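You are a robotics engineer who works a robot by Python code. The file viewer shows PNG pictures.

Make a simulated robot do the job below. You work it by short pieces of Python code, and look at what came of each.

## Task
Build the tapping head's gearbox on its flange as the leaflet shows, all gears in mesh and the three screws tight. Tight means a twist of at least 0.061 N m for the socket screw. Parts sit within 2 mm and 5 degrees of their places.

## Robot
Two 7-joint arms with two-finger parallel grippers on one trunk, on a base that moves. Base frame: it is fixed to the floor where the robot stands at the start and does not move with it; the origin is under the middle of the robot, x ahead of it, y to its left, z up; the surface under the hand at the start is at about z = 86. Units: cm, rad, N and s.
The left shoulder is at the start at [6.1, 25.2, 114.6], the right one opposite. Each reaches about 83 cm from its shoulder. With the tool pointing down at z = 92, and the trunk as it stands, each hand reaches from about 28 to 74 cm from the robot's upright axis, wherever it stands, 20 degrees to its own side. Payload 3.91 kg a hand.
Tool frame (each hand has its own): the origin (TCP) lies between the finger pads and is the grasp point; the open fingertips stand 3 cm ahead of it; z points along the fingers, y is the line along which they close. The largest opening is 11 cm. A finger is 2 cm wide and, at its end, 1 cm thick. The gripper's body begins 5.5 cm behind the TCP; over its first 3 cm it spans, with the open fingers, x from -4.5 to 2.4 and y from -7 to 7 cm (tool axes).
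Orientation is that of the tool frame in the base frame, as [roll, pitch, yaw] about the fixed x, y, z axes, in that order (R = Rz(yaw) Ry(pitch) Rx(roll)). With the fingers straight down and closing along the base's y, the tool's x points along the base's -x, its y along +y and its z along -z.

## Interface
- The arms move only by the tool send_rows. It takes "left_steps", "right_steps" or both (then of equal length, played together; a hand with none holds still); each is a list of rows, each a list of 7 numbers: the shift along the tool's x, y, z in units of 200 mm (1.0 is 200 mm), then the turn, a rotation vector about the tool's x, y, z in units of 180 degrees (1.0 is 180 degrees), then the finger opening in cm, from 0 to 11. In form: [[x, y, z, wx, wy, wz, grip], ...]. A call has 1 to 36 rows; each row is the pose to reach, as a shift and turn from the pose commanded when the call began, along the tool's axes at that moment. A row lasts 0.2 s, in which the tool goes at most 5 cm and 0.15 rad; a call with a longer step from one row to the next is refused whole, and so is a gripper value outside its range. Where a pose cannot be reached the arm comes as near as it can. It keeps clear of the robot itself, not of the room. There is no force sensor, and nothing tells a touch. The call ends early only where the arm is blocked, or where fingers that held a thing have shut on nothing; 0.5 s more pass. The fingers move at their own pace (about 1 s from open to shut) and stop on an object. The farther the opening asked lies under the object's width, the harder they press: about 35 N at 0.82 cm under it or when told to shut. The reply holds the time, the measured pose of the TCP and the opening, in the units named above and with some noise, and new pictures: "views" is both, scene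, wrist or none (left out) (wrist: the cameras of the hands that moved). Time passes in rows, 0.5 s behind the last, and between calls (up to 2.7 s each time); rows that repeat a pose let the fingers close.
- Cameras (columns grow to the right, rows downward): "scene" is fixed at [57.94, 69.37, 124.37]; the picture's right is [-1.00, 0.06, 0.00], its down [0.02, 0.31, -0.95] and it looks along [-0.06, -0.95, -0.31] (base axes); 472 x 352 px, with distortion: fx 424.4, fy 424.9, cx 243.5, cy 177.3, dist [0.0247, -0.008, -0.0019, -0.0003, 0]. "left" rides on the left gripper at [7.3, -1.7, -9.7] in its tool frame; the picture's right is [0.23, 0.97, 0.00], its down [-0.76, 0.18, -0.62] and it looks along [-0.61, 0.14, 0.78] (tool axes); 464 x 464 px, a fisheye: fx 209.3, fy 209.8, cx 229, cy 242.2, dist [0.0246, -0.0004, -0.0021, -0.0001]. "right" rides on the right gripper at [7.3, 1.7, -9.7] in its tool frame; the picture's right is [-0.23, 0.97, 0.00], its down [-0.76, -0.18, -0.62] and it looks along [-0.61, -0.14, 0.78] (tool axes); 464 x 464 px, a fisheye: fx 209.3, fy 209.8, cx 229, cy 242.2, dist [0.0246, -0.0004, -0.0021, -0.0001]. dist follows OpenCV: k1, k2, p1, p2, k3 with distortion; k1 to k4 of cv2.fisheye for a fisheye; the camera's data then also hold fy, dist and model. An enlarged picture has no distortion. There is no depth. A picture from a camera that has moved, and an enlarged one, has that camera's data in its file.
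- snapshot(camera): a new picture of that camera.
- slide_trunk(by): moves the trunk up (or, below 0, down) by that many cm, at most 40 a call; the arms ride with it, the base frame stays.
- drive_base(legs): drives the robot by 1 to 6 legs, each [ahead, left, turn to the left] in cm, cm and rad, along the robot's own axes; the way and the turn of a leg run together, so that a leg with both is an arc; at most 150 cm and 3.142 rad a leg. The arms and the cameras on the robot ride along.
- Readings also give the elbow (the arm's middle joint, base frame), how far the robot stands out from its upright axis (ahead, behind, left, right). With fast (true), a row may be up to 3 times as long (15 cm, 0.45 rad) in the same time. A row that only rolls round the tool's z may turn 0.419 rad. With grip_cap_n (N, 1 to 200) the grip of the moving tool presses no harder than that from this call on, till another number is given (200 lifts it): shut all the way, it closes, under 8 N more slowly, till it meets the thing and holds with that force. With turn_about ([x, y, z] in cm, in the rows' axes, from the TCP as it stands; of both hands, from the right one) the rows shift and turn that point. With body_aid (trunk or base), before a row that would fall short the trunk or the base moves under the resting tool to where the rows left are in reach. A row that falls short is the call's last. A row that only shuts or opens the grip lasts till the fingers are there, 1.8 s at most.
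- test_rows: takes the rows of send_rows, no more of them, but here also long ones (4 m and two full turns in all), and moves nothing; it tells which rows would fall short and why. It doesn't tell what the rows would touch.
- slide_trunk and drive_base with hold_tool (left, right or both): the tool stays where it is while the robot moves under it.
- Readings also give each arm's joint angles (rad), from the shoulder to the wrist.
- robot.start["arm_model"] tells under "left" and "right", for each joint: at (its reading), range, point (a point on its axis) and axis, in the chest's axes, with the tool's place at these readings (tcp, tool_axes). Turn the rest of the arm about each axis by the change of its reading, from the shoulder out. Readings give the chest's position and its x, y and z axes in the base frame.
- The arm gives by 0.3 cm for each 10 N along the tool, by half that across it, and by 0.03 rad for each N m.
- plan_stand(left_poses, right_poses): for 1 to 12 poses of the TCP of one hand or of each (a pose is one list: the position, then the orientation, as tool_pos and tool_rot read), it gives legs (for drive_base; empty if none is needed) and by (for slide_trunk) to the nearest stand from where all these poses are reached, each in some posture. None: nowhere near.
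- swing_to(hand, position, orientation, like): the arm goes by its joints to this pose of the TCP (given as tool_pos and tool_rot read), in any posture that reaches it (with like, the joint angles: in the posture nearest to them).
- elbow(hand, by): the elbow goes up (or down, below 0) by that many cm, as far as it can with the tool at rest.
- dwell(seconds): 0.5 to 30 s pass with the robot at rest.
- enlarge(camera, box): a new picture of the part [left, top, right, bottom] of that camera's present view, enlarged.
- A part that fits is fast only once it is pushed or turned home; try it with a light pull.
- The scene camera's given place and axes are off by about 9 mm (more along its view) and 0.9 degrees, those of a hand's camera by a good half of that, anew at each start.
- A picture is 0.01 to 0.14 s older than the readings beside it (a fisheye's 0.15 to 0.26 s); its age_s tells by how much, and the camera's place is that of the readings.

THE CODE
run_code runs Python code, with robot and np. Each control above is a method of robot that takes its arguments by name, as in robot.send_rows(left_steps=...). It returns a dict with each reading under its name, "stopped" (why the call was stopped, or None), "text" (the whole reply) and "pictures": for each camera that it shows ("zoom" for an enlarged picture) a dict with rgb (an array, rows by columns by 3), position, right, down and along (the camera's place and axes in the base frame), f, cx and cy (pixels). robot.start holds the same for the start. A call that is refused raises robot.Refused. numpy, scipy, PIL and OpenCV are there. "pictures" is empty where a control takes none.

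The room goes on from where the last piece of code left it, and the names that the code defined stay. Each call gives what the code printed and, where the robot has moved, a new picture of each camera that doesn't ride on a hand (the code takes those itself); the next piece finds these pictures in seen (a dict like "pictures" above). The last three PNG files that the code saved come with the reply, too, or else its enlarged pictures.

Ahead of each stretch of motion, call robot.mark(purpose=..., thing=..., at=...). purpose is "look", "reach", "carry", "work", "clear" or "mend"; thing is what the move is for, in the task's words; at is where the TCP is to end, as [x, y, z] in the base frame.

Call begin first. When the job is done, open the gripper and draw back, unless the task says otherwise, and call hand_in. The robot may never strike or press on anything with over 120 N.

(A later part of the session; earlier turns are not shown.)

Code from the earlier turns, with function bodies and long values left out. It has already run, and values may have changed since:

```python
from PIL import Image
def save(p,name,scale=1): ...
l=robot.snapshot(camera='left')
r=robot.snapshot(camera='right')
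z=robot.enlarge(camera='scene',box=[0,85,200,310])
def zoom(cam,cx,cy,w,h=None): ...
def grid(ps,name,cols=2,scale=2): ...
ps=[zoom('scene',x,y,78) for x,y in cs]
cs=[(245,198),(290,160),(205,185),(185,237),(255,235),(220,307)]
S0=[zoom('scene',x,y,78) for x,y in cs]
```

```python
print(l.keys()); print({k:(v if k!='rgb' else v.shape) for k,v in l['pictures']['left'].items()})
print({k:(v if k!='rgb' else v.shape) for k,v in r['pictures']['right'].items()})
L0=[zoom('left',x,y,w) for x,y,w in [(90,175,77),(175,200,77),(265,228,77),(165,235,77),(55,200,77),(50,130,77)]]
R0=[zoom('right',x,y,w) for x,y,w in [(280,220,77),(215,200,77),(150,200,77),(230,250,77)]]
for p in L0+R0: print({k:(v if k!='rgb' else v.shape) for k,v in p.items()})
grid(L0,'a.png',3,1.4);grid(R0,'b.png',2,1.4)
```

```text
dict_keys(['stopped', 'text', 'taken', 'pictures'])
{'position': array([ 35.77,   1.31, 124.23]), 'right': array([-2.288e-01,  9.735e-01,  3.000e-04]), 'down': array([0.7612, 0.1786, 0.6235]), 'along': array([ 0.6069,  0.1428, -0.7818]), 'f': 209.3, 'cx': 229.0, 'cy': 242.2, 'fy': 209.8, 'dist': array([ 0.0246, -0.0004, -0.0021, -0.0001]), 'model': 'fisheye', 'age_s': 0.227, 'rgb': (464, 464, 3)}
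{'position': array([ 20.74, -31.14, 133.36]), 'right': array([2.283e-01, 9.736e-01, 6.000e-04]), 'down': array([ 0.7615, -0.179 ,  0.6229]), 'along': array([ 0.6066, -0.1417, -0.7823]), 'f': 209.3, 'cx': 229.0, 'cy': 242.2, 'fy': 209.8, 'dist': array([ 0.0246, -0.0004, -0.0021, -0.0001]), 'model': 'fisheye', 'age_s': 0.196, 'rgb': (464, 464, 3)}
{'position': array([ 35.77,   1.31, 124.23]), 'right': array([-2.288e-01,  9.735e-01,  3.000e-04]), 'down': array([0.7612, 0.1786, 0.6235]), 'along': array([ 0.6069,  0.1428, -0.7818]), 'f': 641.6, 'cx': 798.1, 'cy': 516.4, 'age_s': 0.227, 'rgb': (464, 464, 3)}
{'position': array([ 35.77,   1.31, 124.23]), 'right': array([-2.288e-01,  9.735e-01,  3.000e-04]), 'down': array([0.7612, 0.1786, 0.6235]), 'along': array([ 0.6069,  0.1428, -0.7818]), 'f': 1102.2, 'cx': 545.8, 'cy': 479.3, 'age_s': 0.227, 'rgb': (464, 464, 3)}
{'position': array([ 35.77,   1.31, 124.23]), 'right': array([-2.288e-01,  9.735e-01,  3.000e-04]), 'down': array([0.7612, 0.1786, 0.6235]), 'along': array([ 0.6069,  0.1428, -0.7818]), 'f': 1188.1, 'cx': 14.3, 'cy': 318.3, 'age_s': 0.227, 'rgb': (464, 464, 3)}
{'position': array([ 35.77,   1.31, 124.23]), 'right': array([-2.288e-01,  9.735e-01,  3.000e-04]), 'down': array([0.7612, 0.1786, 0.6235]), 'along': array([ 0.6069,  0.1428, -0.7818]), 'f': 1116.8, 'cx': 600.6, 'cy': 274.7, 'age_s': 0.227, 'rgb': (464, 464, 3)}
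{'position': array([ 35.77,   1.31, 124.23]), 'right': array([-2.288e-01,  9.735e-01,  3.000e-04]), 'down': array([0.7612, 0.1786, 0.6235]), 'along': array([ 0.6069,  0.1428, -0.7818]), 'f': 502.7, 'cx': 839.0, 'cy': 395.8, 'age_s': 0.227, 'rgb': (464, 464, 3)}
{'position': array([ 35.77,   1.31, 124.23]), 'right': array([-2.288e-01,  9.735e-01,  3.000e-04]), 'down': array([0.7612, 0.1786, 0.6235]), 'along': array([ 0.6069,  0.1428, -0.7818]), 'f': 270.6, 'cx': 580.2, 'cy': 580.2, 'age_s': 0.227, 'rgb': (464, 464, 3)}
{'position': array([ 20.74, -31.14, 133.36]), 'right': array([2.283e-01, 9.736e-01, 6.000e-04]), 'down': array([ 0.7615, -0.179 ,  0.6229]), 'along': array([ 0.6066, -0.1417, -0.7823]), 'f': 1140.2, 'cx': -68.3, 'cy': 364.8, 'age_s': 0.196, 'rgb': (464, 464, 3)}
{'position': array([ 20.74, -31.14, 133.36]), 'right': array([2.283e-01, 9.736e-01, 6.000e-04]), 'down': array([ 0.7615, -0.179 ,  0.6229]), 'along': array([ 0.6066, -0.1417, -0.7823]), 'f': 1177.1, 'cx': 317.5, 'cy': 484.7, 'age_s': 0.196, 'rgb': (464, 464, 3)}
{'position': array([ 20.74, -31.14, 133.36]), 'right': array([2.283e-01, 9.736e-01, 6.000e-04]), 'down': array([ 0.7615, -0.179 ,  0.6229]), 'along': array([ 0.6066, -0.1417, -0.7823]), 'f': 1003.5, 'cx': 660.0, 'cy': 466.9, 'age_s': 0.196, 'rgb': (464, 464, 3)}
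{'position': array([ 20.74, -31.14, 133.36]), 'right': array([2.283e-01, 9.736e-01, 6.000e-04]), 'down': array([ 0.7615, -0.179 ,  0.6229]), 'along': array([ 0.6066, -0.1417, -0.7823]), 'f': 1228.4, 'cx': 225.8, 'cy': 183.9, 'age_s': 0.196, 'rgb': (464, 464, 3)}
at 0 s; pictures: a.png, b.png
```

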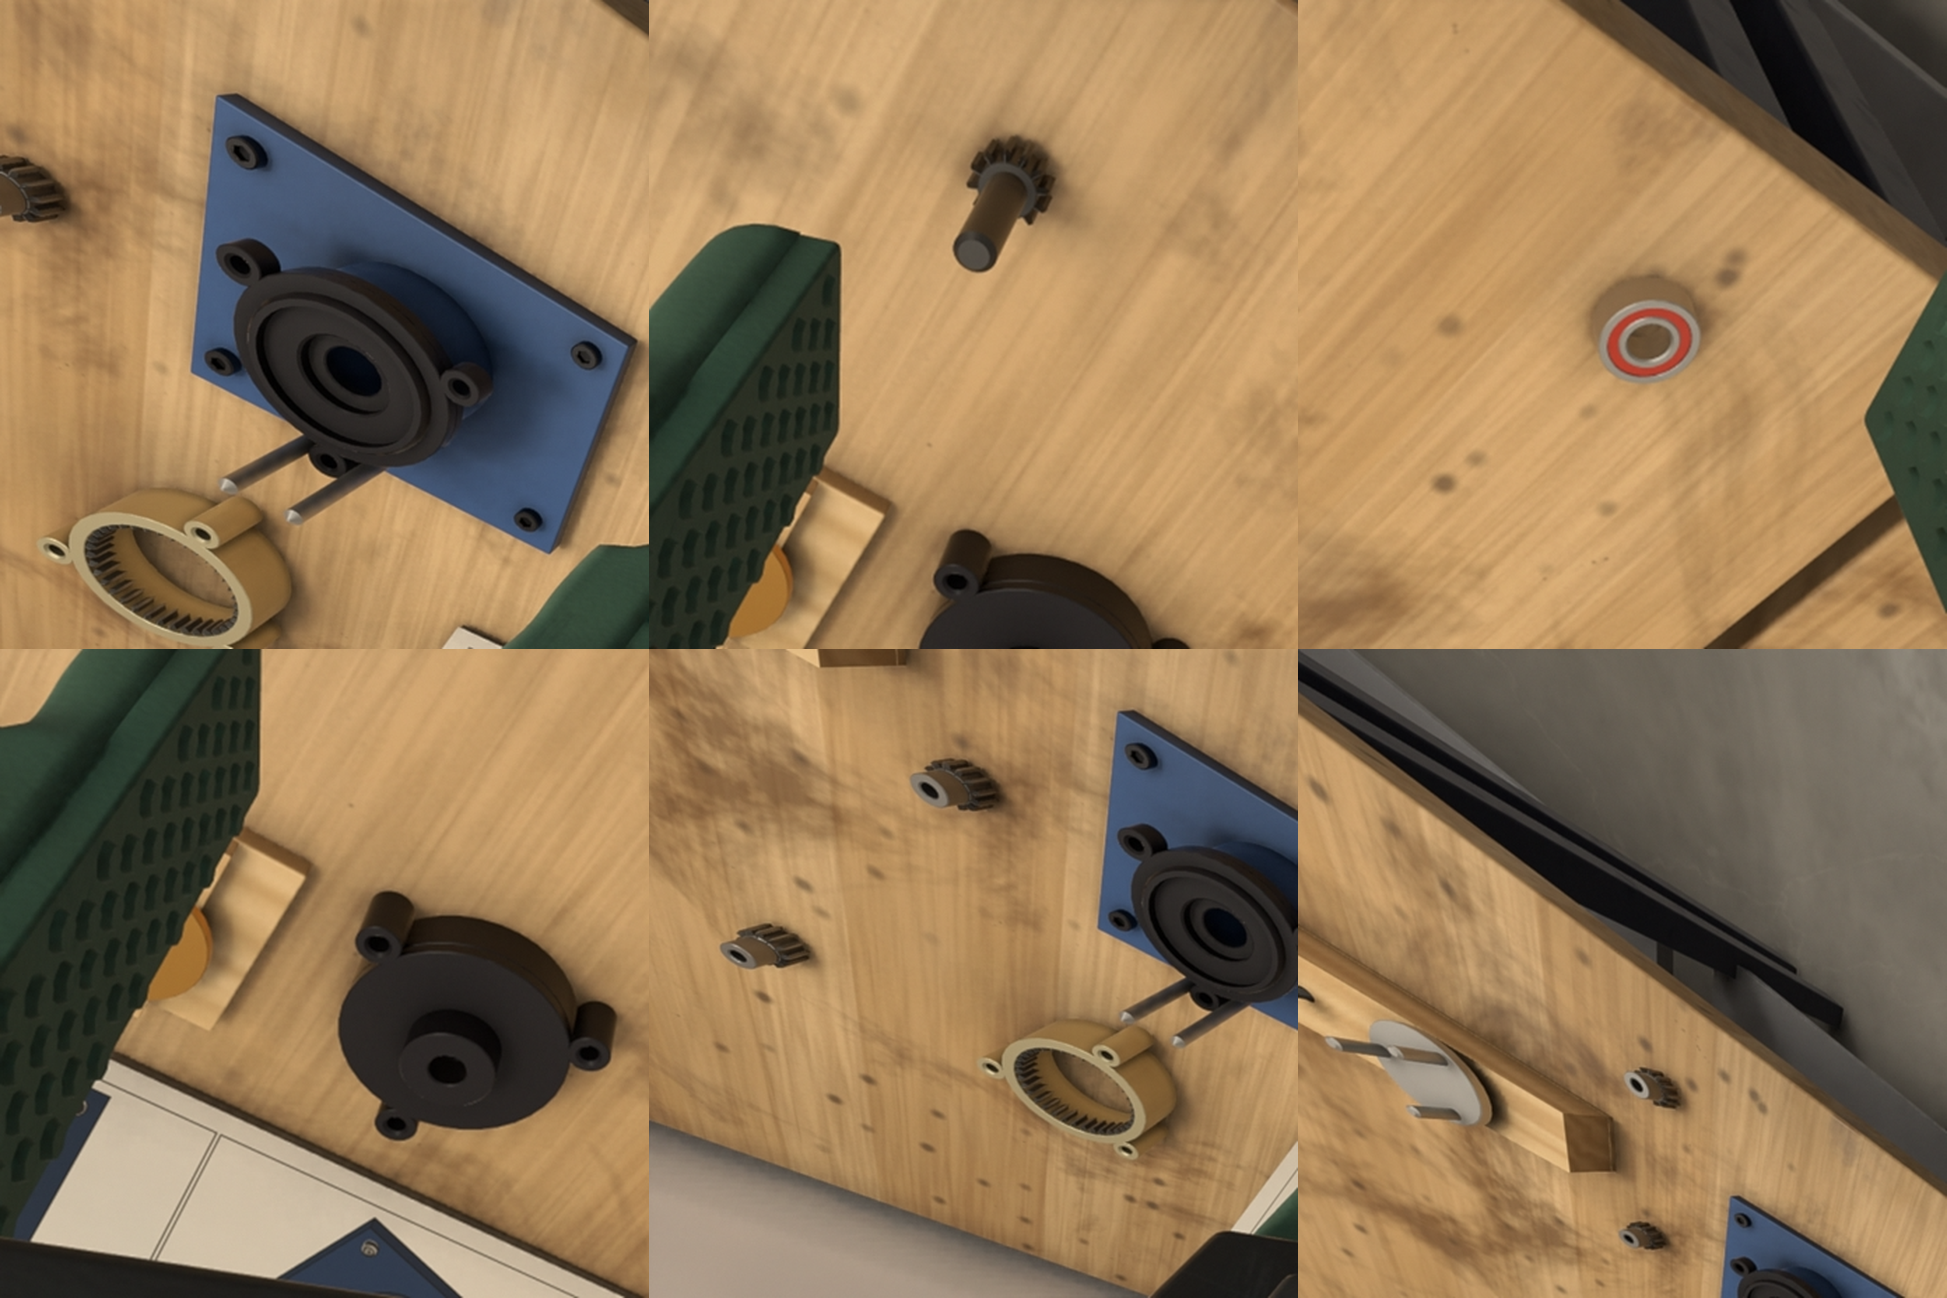

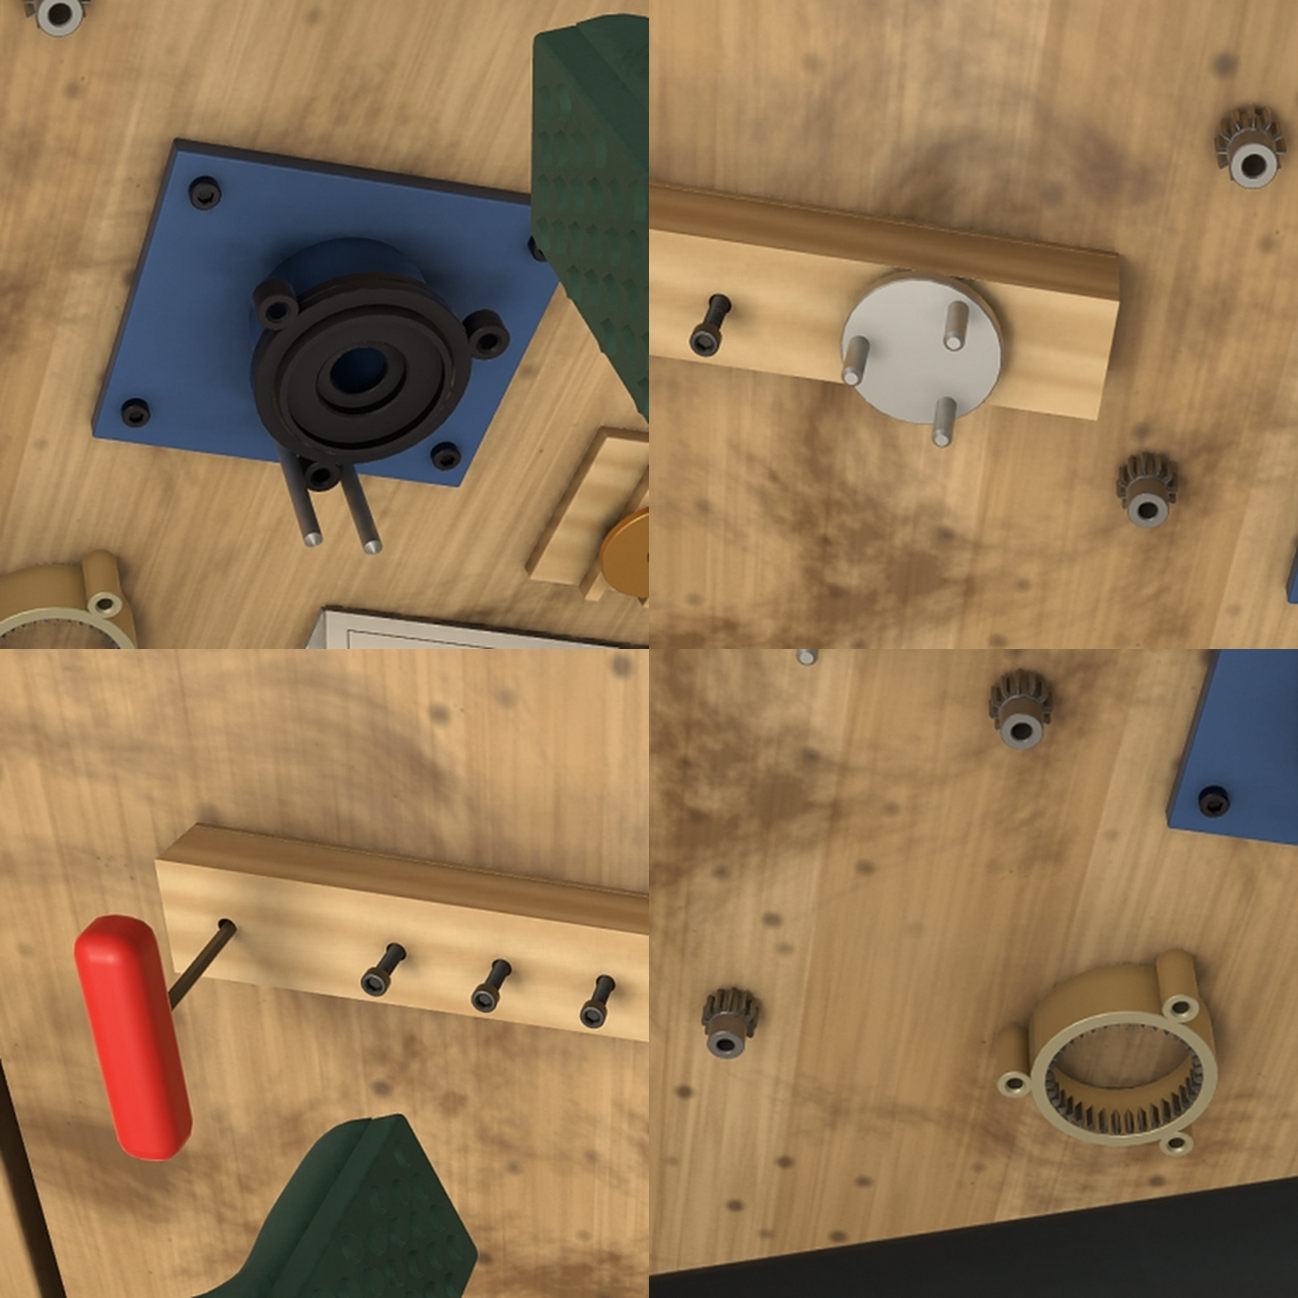

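```python
from scipy.spatial.transform import Rotation as Rot
from scipy.optimize import least_squares
import cv2
def camR(p):
    R=np.array([p['right'],p['down'],p['along']]).T
    u,s,vt=np.linalg.svd(R); return u@vt
OBS=[]
def ob(cam,p,sc,off,**kw):
    for k,(u,v) in kw.items():
        OBS.append((cam,p,k,np.array([(u-off[0]+0.5)/sc-0.5,(v-off[1]+0.5)/sc-0.5])))
ob('scene',S0[0],2,(0,0),pinL=(303,72),pinR=(341,43),lugA=(328,237),lugB=(553,332),lugC=(668,220),bFL=(165,499),bNL=(603,565),bNR=(781,358),cFL=(72,536),cNL=(644,622),cNR=(850,369),plF=(108,15),plM=(586,186))
ob('scene',S0[1],2,(944,0),cpF=(1261,395),cpR=(1357,372),cpN=(1394,406),s1=(1401,355),s2=(1435,319),s3=(1469,286),keyhole=(1514,326),blkNL=(1357,601),blkFL=(1183,582),blkNR=(1604,316))
ob('scene',S0[2],2,(0,702),rlF=(186,1063),rlR=(405,986),rlN=(502,1078),plF=(589,874))
ob('scene',S0[3],2,(944,702),clF=(1108,1081),clL=(1341,1240),clN=(1544,1050),cov=(1329,1050),wash=(1494,870))
ob('scene',S0[4],2,(0,0),sun=(484,200))
ob('scene',S0[5],2,(944,0),bear=(1421,325),k1=(1572,492),k2=(1310,172),k3=(1140,393))
ob('left',L0[0],1.4,(0,0),pinR=(227,487),pinL=(292,518),lugA=(325,463),lugB=(459,386),lugC=(238,263),bNR=(241,153),bNL=(585,357),bFL=(526,521),bFR=(217,362),rlN=(201,534),rlR=(54,549),cNR=(217,96),cNL=(629,346),cFL=(549,553),cFR=(191,371))
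ob('left',L0[1],1.4,(649,0),sun=(974,254))
ob('left',L0[2],1.4,(1298,0),bear=(1649,341),k1=(1728,275),k2=(1450,325),k3=(1589,412))
ob('left',L0[3],1.4,(0,649),clN=(378,942),clL=(591,1053),clF=(394,1124),cov=(446,1069))
ob('left',L0[4],1.4,(649,649),plM=(930,790),plF=(737,954),rlN=(1107,1054),rlR=(991,1067),rlF=(1126,1150))
ob('left',L0[5],1.4,(1298,649),plN=(1637,1084),cpR=(1332,1043),cpN=(1395,1052),cpF=(1412,1110))
ob('right',R0[0],1.4,(0,0),pinR=(314,540),pinL=(375,548),lugA=(321,476),lugB=(488,342),lugC=(277,312),bNR=(205,195),bFR=(135,414),bFL=(447,458),cFR=(93,436),cFL=(458,487),cNR=(177,149))
ob('right',R0[1],1.4,(649,0),cpR=(851,378),cpN=(953,342),cpF=(941,439),plN=(1253,165),plM=(1147,510),s1=(704,343),blkNL=(1119,301),blkFL=(1098,419))
ob('right',R0[2],1.4,(0,649),s3=(374,984),s2=(484,1000),s1=(592,1016),keyhole=(227,928),blkNR=(156,860))
ob('right',R0[3],1.4,(649,649),plF=(725,1044),rlN=(1180,1007),rlR=(1014,1083),rlF=(1177,1143))
CORR={c:np.zeros(6) for c in('scene','left','right')}
def campose(cam,p,c=None):
    if 'pose' in p and c is None: return p['pose']
    c=CORR[cam] if c is None else c
    R=camR(p); return np.array(p['position'])+R@c[:3], R@Rot.from_rotvec(c[3:]).as_matrix()
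def proj(pose,p,X):
    Y=(np.atleast_2d(X)-pose[0])@pose[1]
    return np.squeeze(np.c_[p['f']*Y[:,0]/Y[:,2]+p['cx'],p['f']*Y[:,1]/Y[:,2]+p['cy']])
def ray(pose,p,uv):
    d=pose[1]@np.array([(uv[0]-p['cx'])/p['f'],(uv[1]-p['cy'])/p['f'],1]); return pose[0],d/np.linalg.norm(d)
def tri(rs):
    A=sum(np.eye(3)-np.outer(d,d) for o,d in rs); b=sum((np.eye(3)-np.outer(d,d))@o for o,d in rs); return np.linalg.solve(A,b)
def atz(r,z): o,d=r; return o+d*(z-o[2])/d[2]
names=sorted({o[2] for o in OBS if len({q[0] for q in OBS if q[2]==o[2]})>1})
P={n:tri([ray(campose(c,p),p,uv) for c,p,k,uv in OBS if k==n]) for n in names}
def res(x):
    C={c:x[6*i:6*i+6] for i,c in enumerate(CORR)}; X=dict(zip(names,x[18:].reshape(-1,3)))
    r=[(proj(campose(c,p,C[c]),p,X[k])-uv)/0.8 for c,p,k,uv in OBS if k in X]
    r.append(C['scene']/[.5,.5,.9,.01,.01,.01]);r.append(C['left']/[.3,.3,.4,.006,.006,.006]);r.append(C['right']/[.3,.3,.4,.006,.006,.006])
    r.append([(X[a][2]-X[b][2])/0.03 for a,b in[('bFL','bNL'),('bNL','bNR'),('bNR','bFR'),('plF','plM'),('plM','plN'),('s1','s3'),('k1','k2'),('k2','k3'),('blkNL','blkNR')]])
    return np.concatenate(r)
s=least_squares(res,np.r_[np.zeros(18),np.concatenate([P[n] for n in names])],loss='soft_l1')
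for i,c in enumerate(CORR): CORR[c]=s.x[6*i:6*i+6]
P=dict(zip(names,s.x[18:].reshape(-1,3)))
np.set_printoptions(precision=3,suppress=True,linewidth=150)
print(CORR, np.sqrt(np.mean(s.fun**2)),np.abs(s.fun).max())
for n in names: print(n,P[n].round(2))
```

```text
{'scene': array([-0.185,  0.361, -0.215,  0.001, -0.006, -0.011]), 'left': array([-0.212, -0.209, -0.158,  0.002,  0.006,  0.001]), 'right': array([ 0.213,  0.122, -0.159, -0.003, -0.004,  0.002])} 0.562664019667984 3.283772950875181
bFL [ 58.74 -20.    87.57]
bFR [ 54.24 -30.63  87.57]
bNL [ 50.75 -16.6   87.56]
bNR [ 46.28 -27.24  87.56]
bear [58.51 15.92 87.3 ]
blkFL [ 45.28 -36.69  89.47]
blkNL [ 41.64 -35.21  89.47]
blkNR [ 31.68 -58.95  89.47]
cFL [ 60.5  -19.52  87.06]
cFR [ 55.17 -32.23  87.07]
cNL [ 50.11 -15.1   87.08]
cNR [ 44.79 -27.85  87.05]
clF [70.15 -4.73 87.97]
clL [65.95  0.82 88.  ]
clN [63.31 -5.58 87.98]
cov [66.48 -3.19 89.19]
cpF [ 43.13 -40.8   92.57]
cpN [ 40.3  -39.59  92.6 ]
cpR [ 40.68 -42.67  92.58]
k1 [56.71 17.71 86.16]
k2 [59.97 10.82 86.17]
k3 [61.95 15.57 86.18]
keyhole [ 34.26 -57.94  89.48]
lugA [ 55.59 -24.96  91.09]
lugB [ 51.49 -19.48  91.05]
lugC [ 48.8  -25.8   91.04]
pinL [ 56.04 -23.99  94.65]
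pinR [ 55.27 -25.83  94.63]
plF [ 60.21 -49.31  88.27]
plM [ 49.61 -36.06  88.27]
plN [ 39.03 -30.73  88.27]
rlF [ 68.59 -34.22  88.68]
rlN [ 61.84 -33.02  88.67]
rlR [ 64.17 -39.53  88.63]
s1 [ 39.05 -46.5   91.88]
s2 [ 37.71 -49.7   91.89]
s3 [ 36.36 -52.9   91.88]
sun [51.7  -5.09 91.06]
at 0 s; pictures: none, as the robot has not moved
```

```python
def px(u,v,sc,off=(0,0)): return np.array([(u-off[0]+0.5)/sc-0.5,(v-off[1]+0.5)/sc-0.5])
def sil(r,c):
    o,d=r; dh=d[:2]/np.linalg.norm(d[:2]); w=np.array(c[:2])-o[:2]
    t=w@dh/np.linalg.norm(d[:2]); return round(float(dh[0]*w[1]-dh[1]*w[0]),3), round(float(o[2]+t*d[2]),3)
def cylz(r,c,rad,far=False):
    o,d=r; w=o[:2]-np.array(c[:2]); a=d[:2]@d[:2]; b=2*w@d[:2]; cc=w@w-rad**2
    t=(-b+(1 if far else -1)*np.sqrt(max(b*b-4*a*cc,0)))/(2*a); return round(float(o[2]+t*d[2]),3)
def sr(i,u,v):
    off=[(0,0),(944,0),(0,702),(944,702),(0,0),(944,0)][i]
    return ray(campose('scene',S0[i]),S0[i],px(u,v,2,off))
def dia(i,c,ul,ur,v,*vs):
    a=sil(sr(i,ul,v),c);b=sil(sr(i,ur,v),c); D=abs(a[0]-b[0])
    return round(D,3),'z',round((a[1]+b[1])/2,2),'near z',[cylz(sr(i,(ul+ur)/2,q),c,D/2) for q in vs]
F=(P['lugA']+P['lugB']+P['lugC'])/3; RG=(P['rlF']+P['rlN']+P['rlR'])/3; CA=(P['cpF']+P['cpN']+P['cpR'])/3
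print(F,RG,CA,[np.linalg.norm(P[k]-CA) for k in('cpF','cpN','cpR')],[np.linalg.norm(P[k]-F) for k in('lugA','lugB','lugC')],[np.linalg.norm(P[k]-RG) for k in('rlF','rlN','rlR')])
print('bearing',dia(5,P['bear'],1307,1535,325,394,473),dia(5,P['bear'],1372,1471,325))
print('sun',dia(4,P['sun'],452,514,207),dia(4,P['sun'],417,540,420,445,503),dia(4,P['sun'],435,524,412))
print('flange od',dia(0,F,339,691,268,330,350,372),'spigot',dia(0,F,373,660,255,305),'spigot top',dia(0,F,380,652,243,290),'inner',dia(0,F,388,643,243,283),'seat',dia(0,F,444,588,265),'stand',dia(0,F,362,664,450,506))
print('lug',dia(0,P['lugB'],518,590,334,346,391),dia(0,P['lugB'],535,572,333),'pin',dia(0,P['pinL'],288,319,90))
print('planet',dia(2,P['plF'],562,616,876,884,918),dia(2,P['plF'],548,631,915,972),dia(2,P['plF'],577,602,874))
print('ring',dia(2,RG,207,522,1043,1095,1206),dia(2,RG,232,497,1043),'lug',dia(2,P['rlN'],471,532,1080,1089,1202))
print('cover',dia(3,P['cov'],1112,1552,1125,1222,1326),'boss',dia(3,P['cov'],1239,1419,1051,1090,1157),dia(3,P['cov'],1293,1366,1050),'lug',dia(3,P['clL'],1298,1386,1240,1260,1368))
print('washer',dia(3,P['wash'],1364,1623,875,926,944),dia(3,P['wash'],1461,1527,870))
print('carrier',dia(1,CA,1233,1437,474,503,526),'pin',dia(1,P['cpF'],1248,1274,400,478))
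print('screw',dia(1,P['s2'],1419,1452,319,323,340),dia(1,P['s2'],1425,1444,380))
print('key',dia(1,P['keyhole'],1507,1525,90),dia(1,P['keyhole'],1375,1664,45),dia(1,P['keyhole'],1375,1664,5))
a=zoom('scene',297,150,78);b=zoom('scene',297,192,78)
S0+= [a,b]
def crop(p,box,sc): 
    im=Image.fromarray(p['rgb'] if isinstance(p,dict) else p).crop(box); return np.array(im.resize((int(im.width*sc),int(im.height*sc)),Image.BICUBIC))
def gam(a,g=0.5): return (255*(a/255.)**g).astype(np.uint8)
grid([crop(a,(130,30,330,230),3),gam(crop(S0[0],(155,40,355,240),3)),gam(crop(S0[4],(190,170,290,270),6)),gam(crop(R0[0],(165,175,365,375),3)),gam(crop(R0[1],(389,65,464,140),8)),crop(R0[3],(245,190,425,370),3.3)],'a.png',3,1)
```

```text
[ 51.958 -23.412  91.058] [ 64.868 -35.591  88.661] [ 41.371 -41.019  92.582] [np.float64(1.7734842937376027), np.float64(1.789500167110704), np.float64(1.7886114974620841)] [np.float64(3.9436395732269243), np.float64(3.962326372701502), np.float64(3.959288170711668)] [np.float64(3.964527083638809), np.float64(3.9689407180306437), np.float64(3.996417556335709)]
bearing (2.758, 'z', 87.32, 'near z', [87.29, 86.191]) (1.198, 'z', 87.3, 'near z', [])
sun (0.987, 'z', 90.93, 'near z', []) (1.985, 'z', 87.19, 'near z', [87.232, 86.206]) (1.436, 'z', 87.33, 'near z', [])
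flange od (6.8, 'z', 90.95, 'near z', [90.888, 90.489, 90.049]) spigot (5.541, 'z', 91.2, 'near z', [91.156]) spigot top (5.248, 'z', 91.45, 'near z', [91.403]) inner (4.919, 'z', 91.44, 'near z', [91.484]) seat (2.782, 'z', 90.98, 'near z', []) stand (5.902, 'z', 87.17, 'near z', [87.159])
lug (1.339, 'z', 91.0, 'near z', [91.013, 90.124]) (0.688, 'z', 91.02, 'near z', []) pin (0.595, 'z', 94.37, 'near z', [])
planet (1.305, 'z', 88.22, 'near z', [88.215, 87.357]) (2.01, 'z', 87.23, 'near z', [86.101]) (0.604, 'z', 88.27, 'near z', [])
ring (6.757, 'z', 88.66, 'near z', [88.608, 86.126]) (5.686, 'z', 88.65, 'near z', []) lug (1.286, 'z', 88.64, 'near z', [88.657, 86.124])
cover (6.759, 'z', 87.98, 'near z', [87.971, 86.234]) boss (2.754, 'z', 89.18, 'near z', [89.173, 88.044]) (1.117, 'z', 89.19, 'near z', []) lug (1.289, 'z', 88.01, 'near z', [88.014, 86.233])
Traceback (most recent call last):
  File "code6", line 24, in <module>
    print('washer',dia(3,P['wash'],1364,1623,875,926,944),dia(3,P['wash'],1461,1527,870))
                         ~^^^^^^^^
KeyError: 'wash'
at 0 s; pictures: none, as the robot has not moved
```

```python
print('carrier',dia(1,CA,1233,1437,474,503,526),'pin',dia(1,P['cpF'],1248,1274,400,478))
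print('screw',dia(1,P['s2'],1419,1452,319,323,340),dia(1,P['s2'],1425,1444,380))
print('key',dia(1,P['keyhole'],1507,1525,90),dia(1,P['keyhole'],1375,1664,45),dia(1,P['keyhole'],1375,1664,5))
a=zoom('scene',297,150,78);b=zoom('scene',297,192,78)
S0+= [a,b]
R0.append(zoom('right',310,240,77))
def crop(p,box,sc): 
    im=Image.fromarray(p['rgb'] if isinstance(p,dict) else p).crop(box); return np.array(im.resize((int(im.width*sc),int(im.height*sc)),Image.BICUBIC))
def gam(a,g=0.5): return (255*(a/255.)**g).astype(np.uint8)
grid([crop(a,(130,30,330,230),3),gam(crop(S0[0],(155,40,355,240),3)),gam(crop(S0[4],(190,170,290,270),6)),gam(crop(R0[0],(165,175,365,375),3)),crop(R0[4],(200,170,400,370),3),crop(R0[3],(245,190,425,370),3.3)],'a.png',3,1)
```

```text
carrier (4.612, 'z', 90.62, 'near z', [90.622, 90.086]) pin (0.585, 'z', 92.43, 'near z', [90.678])
screw (0.796, 'z', 91.9, 'near z', [91.904, 91.478]) (0.46, 'z', 90.36, 'near z', [])
key (0.458, 'z', 95.73, 'near z', []) (7.323, 'z', 96.92, 'near z', []) (7.306, 'z', 97.96, 'near z', [])
at 0 s; pictures: a.png
```

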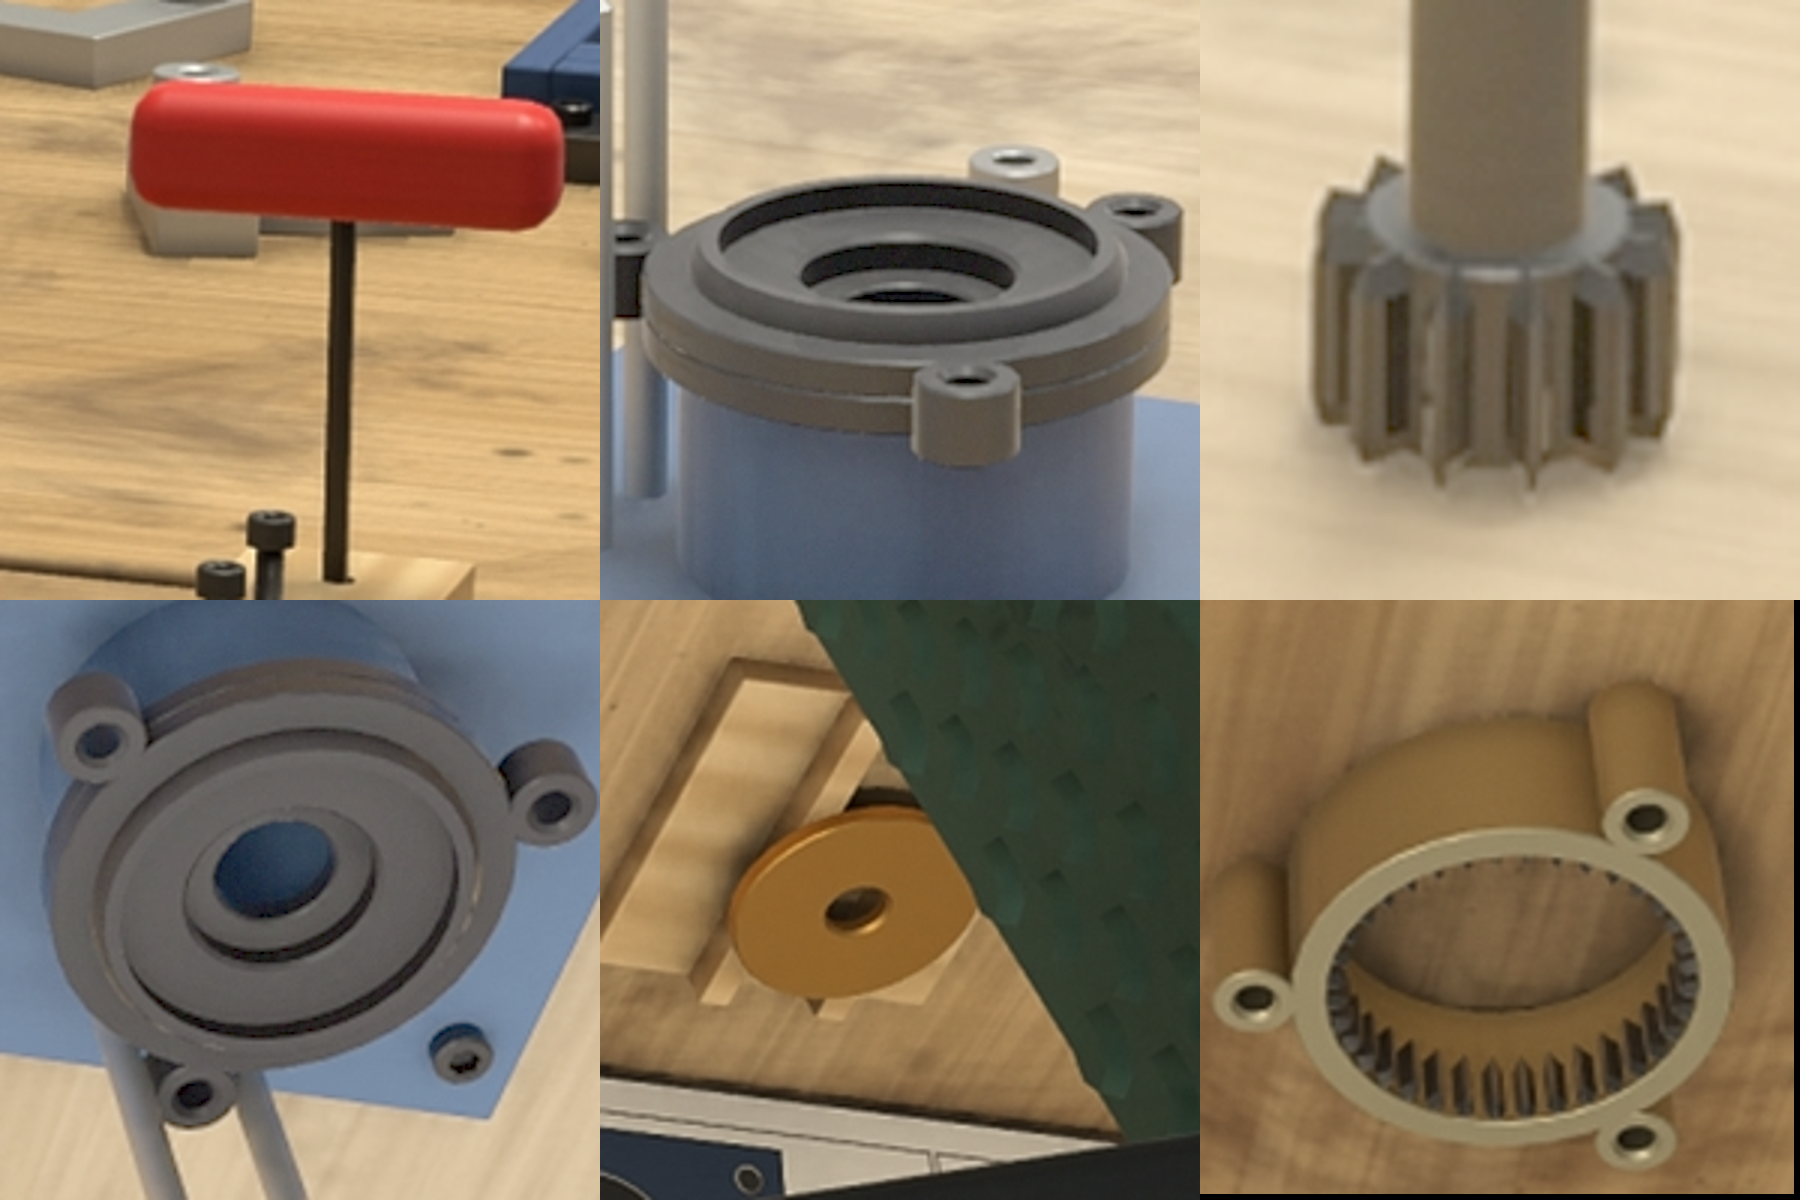

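```python
ob('right',R0[4],1,(0,0),wash=(200+(857-600)/3,170+(911-600)/3))
P['wash']=tri([ray(campose(c,p),p,uv) for c,p,k,uv in OBS if k=='wash']);print(P['wash'])
print('washer',dia(3,P['wash'],1364,1623,875,926,944),dia(3,P['wash'],1461,1527,870))
d=(P['cFL']-P['cFR']+P['cNL']-P['cNR'])[:2]; d2=(P['blkNL']-P['blkNR'])[:2]
TH=-np.arctan2(d[0],d[1]);print(TH,np.degrees(TH),np.degrees(-np.arctan2(d2[0],d2[1])))
Nn=np.array([np.cos(TH),np.sin(TH),0]);Tt=np.array([-np.sin(TH),np.cos(TH),0])
def nt(X): return np.array([X@Nn,X@Tt,X[2]])
for n in ['bear','sun','wash','cov','plF','plM','plN','s1','s3','keyhole']: print(n,nt(P[n]))
print(nt(F),nt(RG),nt(CA))
print('edge',nt(atz(sr(5,1887,470),86.17)),'leaflet corner',nt(atz(sr(2,268,1345),86.17)))
g1=zoom('scene',320,105,100);g2=zoom('scene',325,60,160);g3=zoom('right',430,255,70)
grid([gam(g1['rgb'],.6),gam(g2['rgb'],.6),g3],'a.png',3,1.4)
```

```text
[ 64.592 -12.39   88.189]
washer (4.443, 'z', 88.08, 'near z', [88.096, 87.765]) (1.132, 'z', 88.15, 'near z', [])
-0.3967006863030952 -22.729275055110577 -22.75806171430369
bear [47.81  37.294 87.298]
sun [49.651 15.277 91.058]
wash [64.363 13.529 88.189]
cov [62.546 22.744 89.193]
plF [ 74.584 -22.215  88.27 ]
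plM [ 59.687 -14.094  88.269]
plN [ 47.874 -13.259  88.27 ]
s1 [ 53.986 -27.801  91.88 ]
s3 [ 53.975 -34.743  91.878]
keyhole [ 53.989 -40.205  89.485]
[56.969 -1.518 91.058] [73.582 -7.764 88.661] [ 54.007 -21.849  92.582]
edge [42.098 36.539 86.17 ] leaflet corner [70.463  3.129 86.17 ]
Traceback (most recent call last):
  File "code8", line 12, in <module>
    g1=zoom('scene',320,105,100);g2=zoom('scene',325,60,160);g3=zoom('right',430,255,70)
                                                                ~~~~^^^^^^^^^^^^^^^^^^^^
  File "code2", line 4, in zoom
    r=robot.enlarge(camera=cam,box=[cx-w/2,cy-h/2,cx+w/2,cy+h/2])
Refused: 465.0 is not a number from 0 to 464
at 0 s; pictures: 035_zoom.png, 036_zoom.png
```

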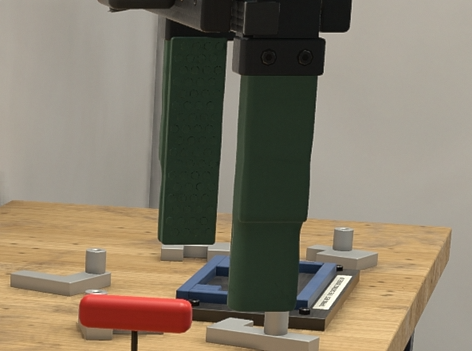

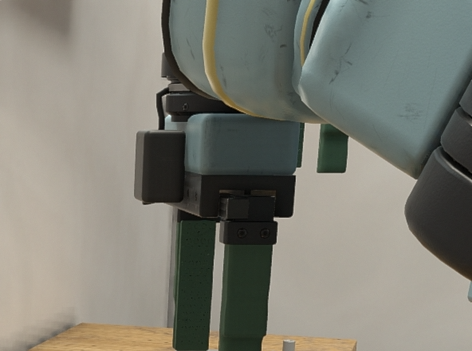

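```python
def zoom(cam,cx,cy,w,h=None):
    W,H=(472,352) if cam=='scene' else (464,464)
    if h is None: h = w*H/W
    cx=min(max(cx,w/2),W-w/2); cy=min(max(cy,h/2),H-h/2)
    r=robot.enlarge(camera=cam,box=[float(max(cx-w/2,0)),float(max(cy-h/2,0)),float(min(cx+w/2,W)),float(min(cy+h/2,H))])
    p=r['pictures']['zoom']; p['cam']=cam; return p
for uv in[(158,243),(214,246)]:
    o,d=ray(campose('scene',g1),g1,uv); print(o+d*(-2.5-o[1])/d[1])
for uv in[(228,308),(295,312)]:
    o,d=ray(campose('scene',g1),g1,uv); print(o+d*(9.3-o[1])/d[1])
AM=robot.start['arm_model']
def fk(h,q,chest):
    m=AM[h]; p=np.array(m['tcp']); R=np.array(m['tool_axes']).T
    for j in range(6,-1,-1):
        a=np.array(m['axis'][j]);a/=np.linalg.norm(a); Q=Rot.from_rotvec(a*(q[j]-m['at'][j])).as_matrix(); c=np.array(m['point'][j])
        p=c+Q@(p-c); R=Q@R
    return chest[0]+chest[1]@p, chest[1]@R
ch0=(np.array(robot.start['chest position']),np.array(robot.start['chest axes']).T)
print(fk('left',robot.start['left_joint angles'],ch0))
def down(yaw): return Rot.from_euler('xyz',[np.pi,0,np.pi+yaw]).as_matrix()
def pose6(X,z,yaw): return [float(X[0]),float(X[1]),z,np.pi,0,float((np.pi+yaw+np.pi)%(2*np.pi)-np.pi)]
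r=robot.plan_stand(left_poses=[pose6(P['bear'],89.2,TH),pose6(F,94,TH),pose6(F,104,TH),pose6(P['cov'],91,TH),pose6(P['wash'],90,TH)],right_poses=[pose6(P['plF'],90,TH),pose6(P['plF'],100,TH),pose6(RG,90,TH),pose6(RG,101,TH),pose6(F,106,TH),pose6(P['keyhole'],104,TH)])
print(r['text'])
```

```text
[ 44.038  -2.5   111.348]
[ 41.964  -2.5   111.236]
[ 44.055   9.3   111.406]
[ 41.948   9.3   111.275]
(array([ 43.082,   2.974, 114.38 ]), array([[-1.   ,  0.001, -0.001],
       [ 0.001,  1.   , -0.   ],
       [ 0.001, -0.   , -1.   ]]))
legs: [[15.0, -7.5, 0.0]]
by: 0.0
at 0 s; pictures: scene
```

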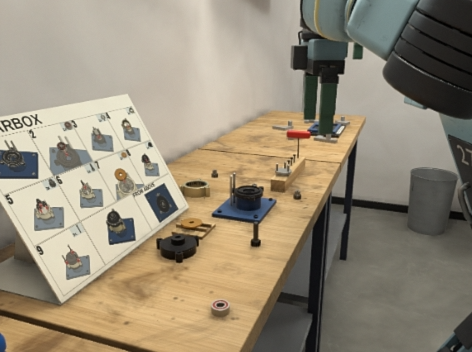

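```python
def ik(h,p,R,chest,q0):
    rg=np.array(AM[h]['range']); mid=rg.mean(1); half=(rg[:,1]-rg[:,0])/2
    def f(q):
        pp,RR=fk(h,q,chest); return np.r_[pp-p,30*Rot.from_matrix(RR@R.T).as_rotvec(),0.05*((q-mid)/half)**3,0.01*(q-q0)]
    s=least_squares(f,np.clip(q0,rg[:,0]+.01,rg[:,1]-.01),bounds=(rg[:,0],rg[:,1]),max_nfev=60); return s.x,np.linalg.norm(s.fun[:6])
def chest_at(a,t,th):
    Rz=Rot.from_euler('z',th).as_matrix(); return (a*Nn+t*Tt+Rz@np.array([4.3,0,115.44]),Rz@ch0[1])
T=[('left','bear',P['bear'],89.2),('left','F',F,94),('left','F',F,105),('left','cov',P['cov'],91),('left','wash',P['wash'],90),('right','plF',P['plF'],90),('right','ring',RG,90),('right','F',F,94),('right','F',F,108),('right','key',P['keyhole'],104),('right','plN',P['plN'],90)]
for a in(10,14):
    print('adv',a)
    for h,n,X,z in T:
        q,e=ik(h,np.array([X[0],X[1],z]),down(TH),chest_at(a,0,TH),np.array(AM[h]['at'])); print(h,n,z,q.round(2),round(e,2))
```

```text
adv 10
left bear 89.2 [ 1.71  1.39 -1.45  2.2  -1.72  1.46 -2.33] 0.0
left F 94 [ 2.1   0.18 -1.72  1.6  -1.49  1.44 -1.73] 0.0
left F 105 [ 2.31  0.17 -1.65  1.56 -1.29  1.55 -1.77] 0.0
left cov 91 [ 2.01  0.75 -1.68  1.7  -1.6   1.45 -2.19] 0.0
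left wash 90 [ 2.    0.5  -1.71  1.55 -1.58  1.42 -2.09] 0.0
right plF 90 [-1.15  2.57  1.46  1.24 -1.56  1.38 -2.47] 3.25
right ring 90 [-1.15  2.57  1.48  1.54 -1.61  1.27 -2.17] 10.75
right F 94 [-1.15  2.57  1.56  1.96 -1.62  1.4  -1.75] 8.49
right F 108 [-0.82  2.57  1.57  1.92 -1.3   1.48 -1.79] 8.94
right key 104 [-0.09  2.05  0.54  1.92 -1.2   1.39 -2.58] 0.0
right plN 90 [-0.85  2.55  1.08  2.2  -1.58  1.17 -1.58] 0.0
adv 14
left bear 89.2 [ 1.59  1.49 -1.35  2.33 -1.75  1.44 -2.29] 0.0
left F 94 [ 2.12  0.2  -1.72  1.76 -1.5   1.43 -1.6 ] 0.0
left F 105 [ 2.32  0.2  -1.63  1.71 -1.28  1.54 -1.64] 0.0
left cov 91 [ 2.    0.83 -1.68  1.88 -1.62  1.46 -2.09] 0.0
left wash 90 [ 2.01  0.56 -1.72  1.73 -1.61  1.42 -1.97] 0.0
right plF 90 [-1.15  2.57  1.45  1.31 -1.56  1.42 -2.4 ] 0.48
right ring 90 [-1.15  2.57  1.47  1.61 -1.62  1.31 -2.1 ] 8.66
right F 94 [-1.15  2.57  1.56  2.06 -1.62  1.42 -1.66] 7.71
right F 108 [-0.79  2.57  1.57  2.01 -1.26  1.47 -1.7 ] 8.05
right key 104 [ 0.11  1.97  0.4   2.07 -1.23  1.42 -2.53] 0.0
right plN 90 [-0.84  2.55  1.08  2.33 -1.64  1.17 -1.45] 0.0
at 0 s; pictures: none, as the robot has not moved
```

```python
tgt=(13*Nn-2*Tt)[:2]-np.array([0.03,-0.13]); th=TH
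M=np.array([[np.sin(th)/th,-(1-np.cos(th))/th],[(1-np.cos(th))/th,np.sin(th)/th]]); leg=np.linalg.solve(M,tgt); print(leg)
robot.mark(purpose='reach',thing='gearbox parts on the bench',at=[float(v) for v in (56*Nn+1*Tt+[0,0,114.4])])
last=robot.drive_base(legs=[[float(leg[0]),float(leg[1]),float(th)]]); print(last['text'])
l=robot.snapshot(camera='left')['pictures']['left']; r=robot.snapshot(camera='right')['pictures']['right']
grid([l,r],'a.png',2,1.5)
```

```text
[12.377 -4.43 ]
time: 2.0
left_tool_pos: [51.51, -20.66, 114.55]
left_tool_rot: [3.14, 0.0, 2.737]
left_grip_width: 11.02
left_joint angles: [2.278, 0.288, -1.306, 1.691, -1.274, 1.866, -1.662]
left_elbow: [58.06, 7.8, 123.95]
right_tool_pos: [23.74, -47.89, 123.58]
right_tool_rot: [-3.141, 0.0, 2.735]
right_grip_width: 10.97
right_joint angles: [0.56, 2.11, 0.627, 2.126, -0.702, 1.801, -2.327]
right_elbow: [-4.1, -57.57, 133.16]
trunk travel left (down, up): [-40.9, 10.5]
robot x, y, heading: [10.76, -6.2, -0.4]
stands out: [48.0, 28.7, 38.3, 60.9]
chest position: [14.78, -8.29, 115.57]
chest axes: [[0.8266, -0.3548, -0.4368], [0.3945, 0.9189, 0.0002], [0.4013, -0.1725, 0.8996]]
at 2 s; pictures: scene, a.png
```

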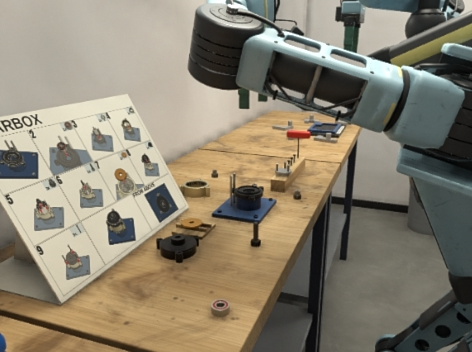

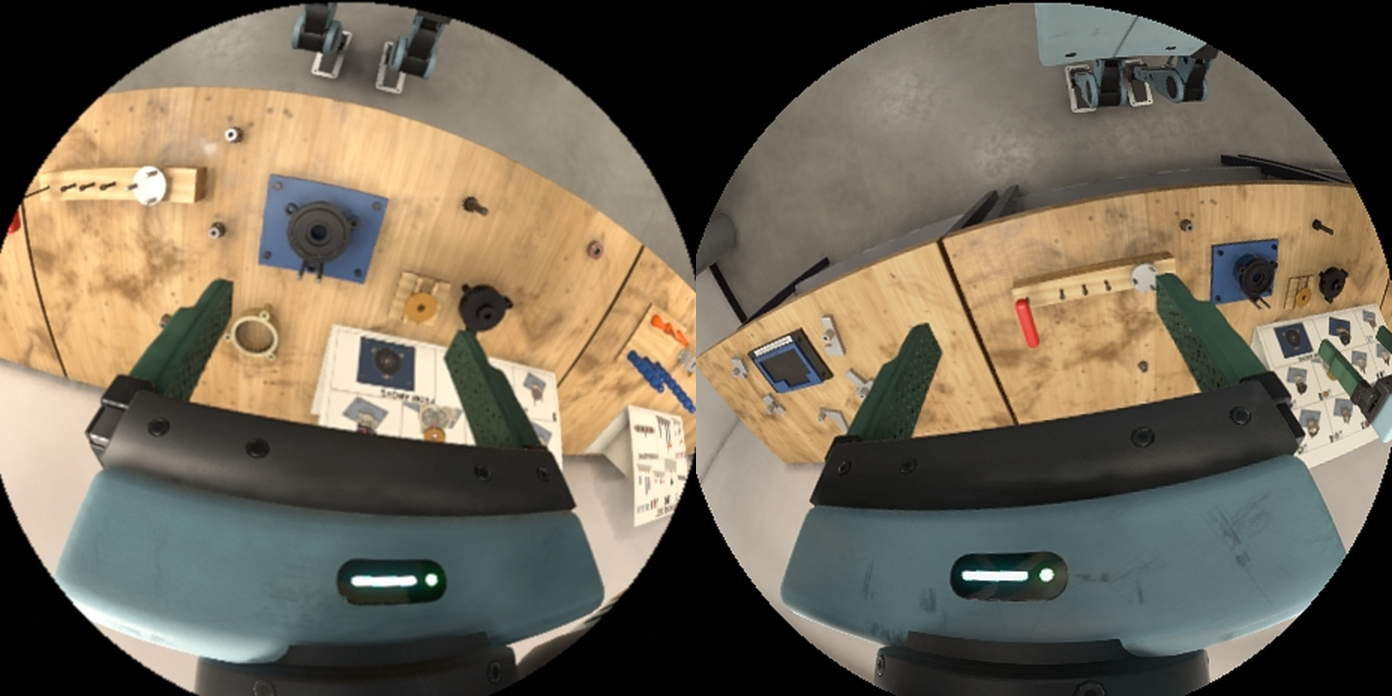

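```python
for o in OBS:
    o[1].setdefault('cam',o[0]); o[1].setdefault('st',o[0]+'0' if o[0]!='scene' else 'scene')
SC=robot.snapshot(camera='scene')['pictures']['scene']
def rawpx(cam,p,X):
    o,R=campose(cam,p); Y=(np.array(X)-o)@R
    if cam=='scene':
        uv,_=cv2.projectPoints(Y[None],np.zeros(3),np.zeros(3),np.array([[424.4,0,243.5],[0,424.9,177.3],[0,0,1]]),np.array([0.0247,-0.008,-0.0019,-0.0003,0])); return uv.ravel()
    r=np.hypot(Y[0],Y[1]); t=np.arctan2(r,Y[2]); td=t*(1+0.0246*t**2-0.0004*t**4-0.0021*t**6-0.0001*t**8)
    return np.array([229+209.3*td*Y[0]/r,242.2+209.8*td*Y[1]/r])
_snap={}
def snap(cam):
    key=(cam,last['time'])
    if key not in _snap:
        p=robot.snapshot(camera=cam)['pictures'][cam]; p['cam']=cam; _snap[key]=p
    return _snap[key]
def look(cam,X,w=None):
    p=SC if cam=='scene' else snap(cam); uv=rawpx(cam,p,X)
    z=zoom(cam,uv[0],uv[1],w or (78 if cam=='scene' else 77)); z['st']='scene' if cam=='scene' else cam+str(last['time']); return z
L1=[look('left',X,w) for X,w in[(F,90),((P['wash']+P['cov'])/2,90),(RG,77),((CA+P['s2'])/2,90),((P['plM']+P['plN'])/2,90)]]
R1=[look('right',F,70)]
grid([gam(p['rgb'],.7) for p in L1+R1],'a.png',3,1.4)
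```

```text
at 2 s; pictures: a.png
```

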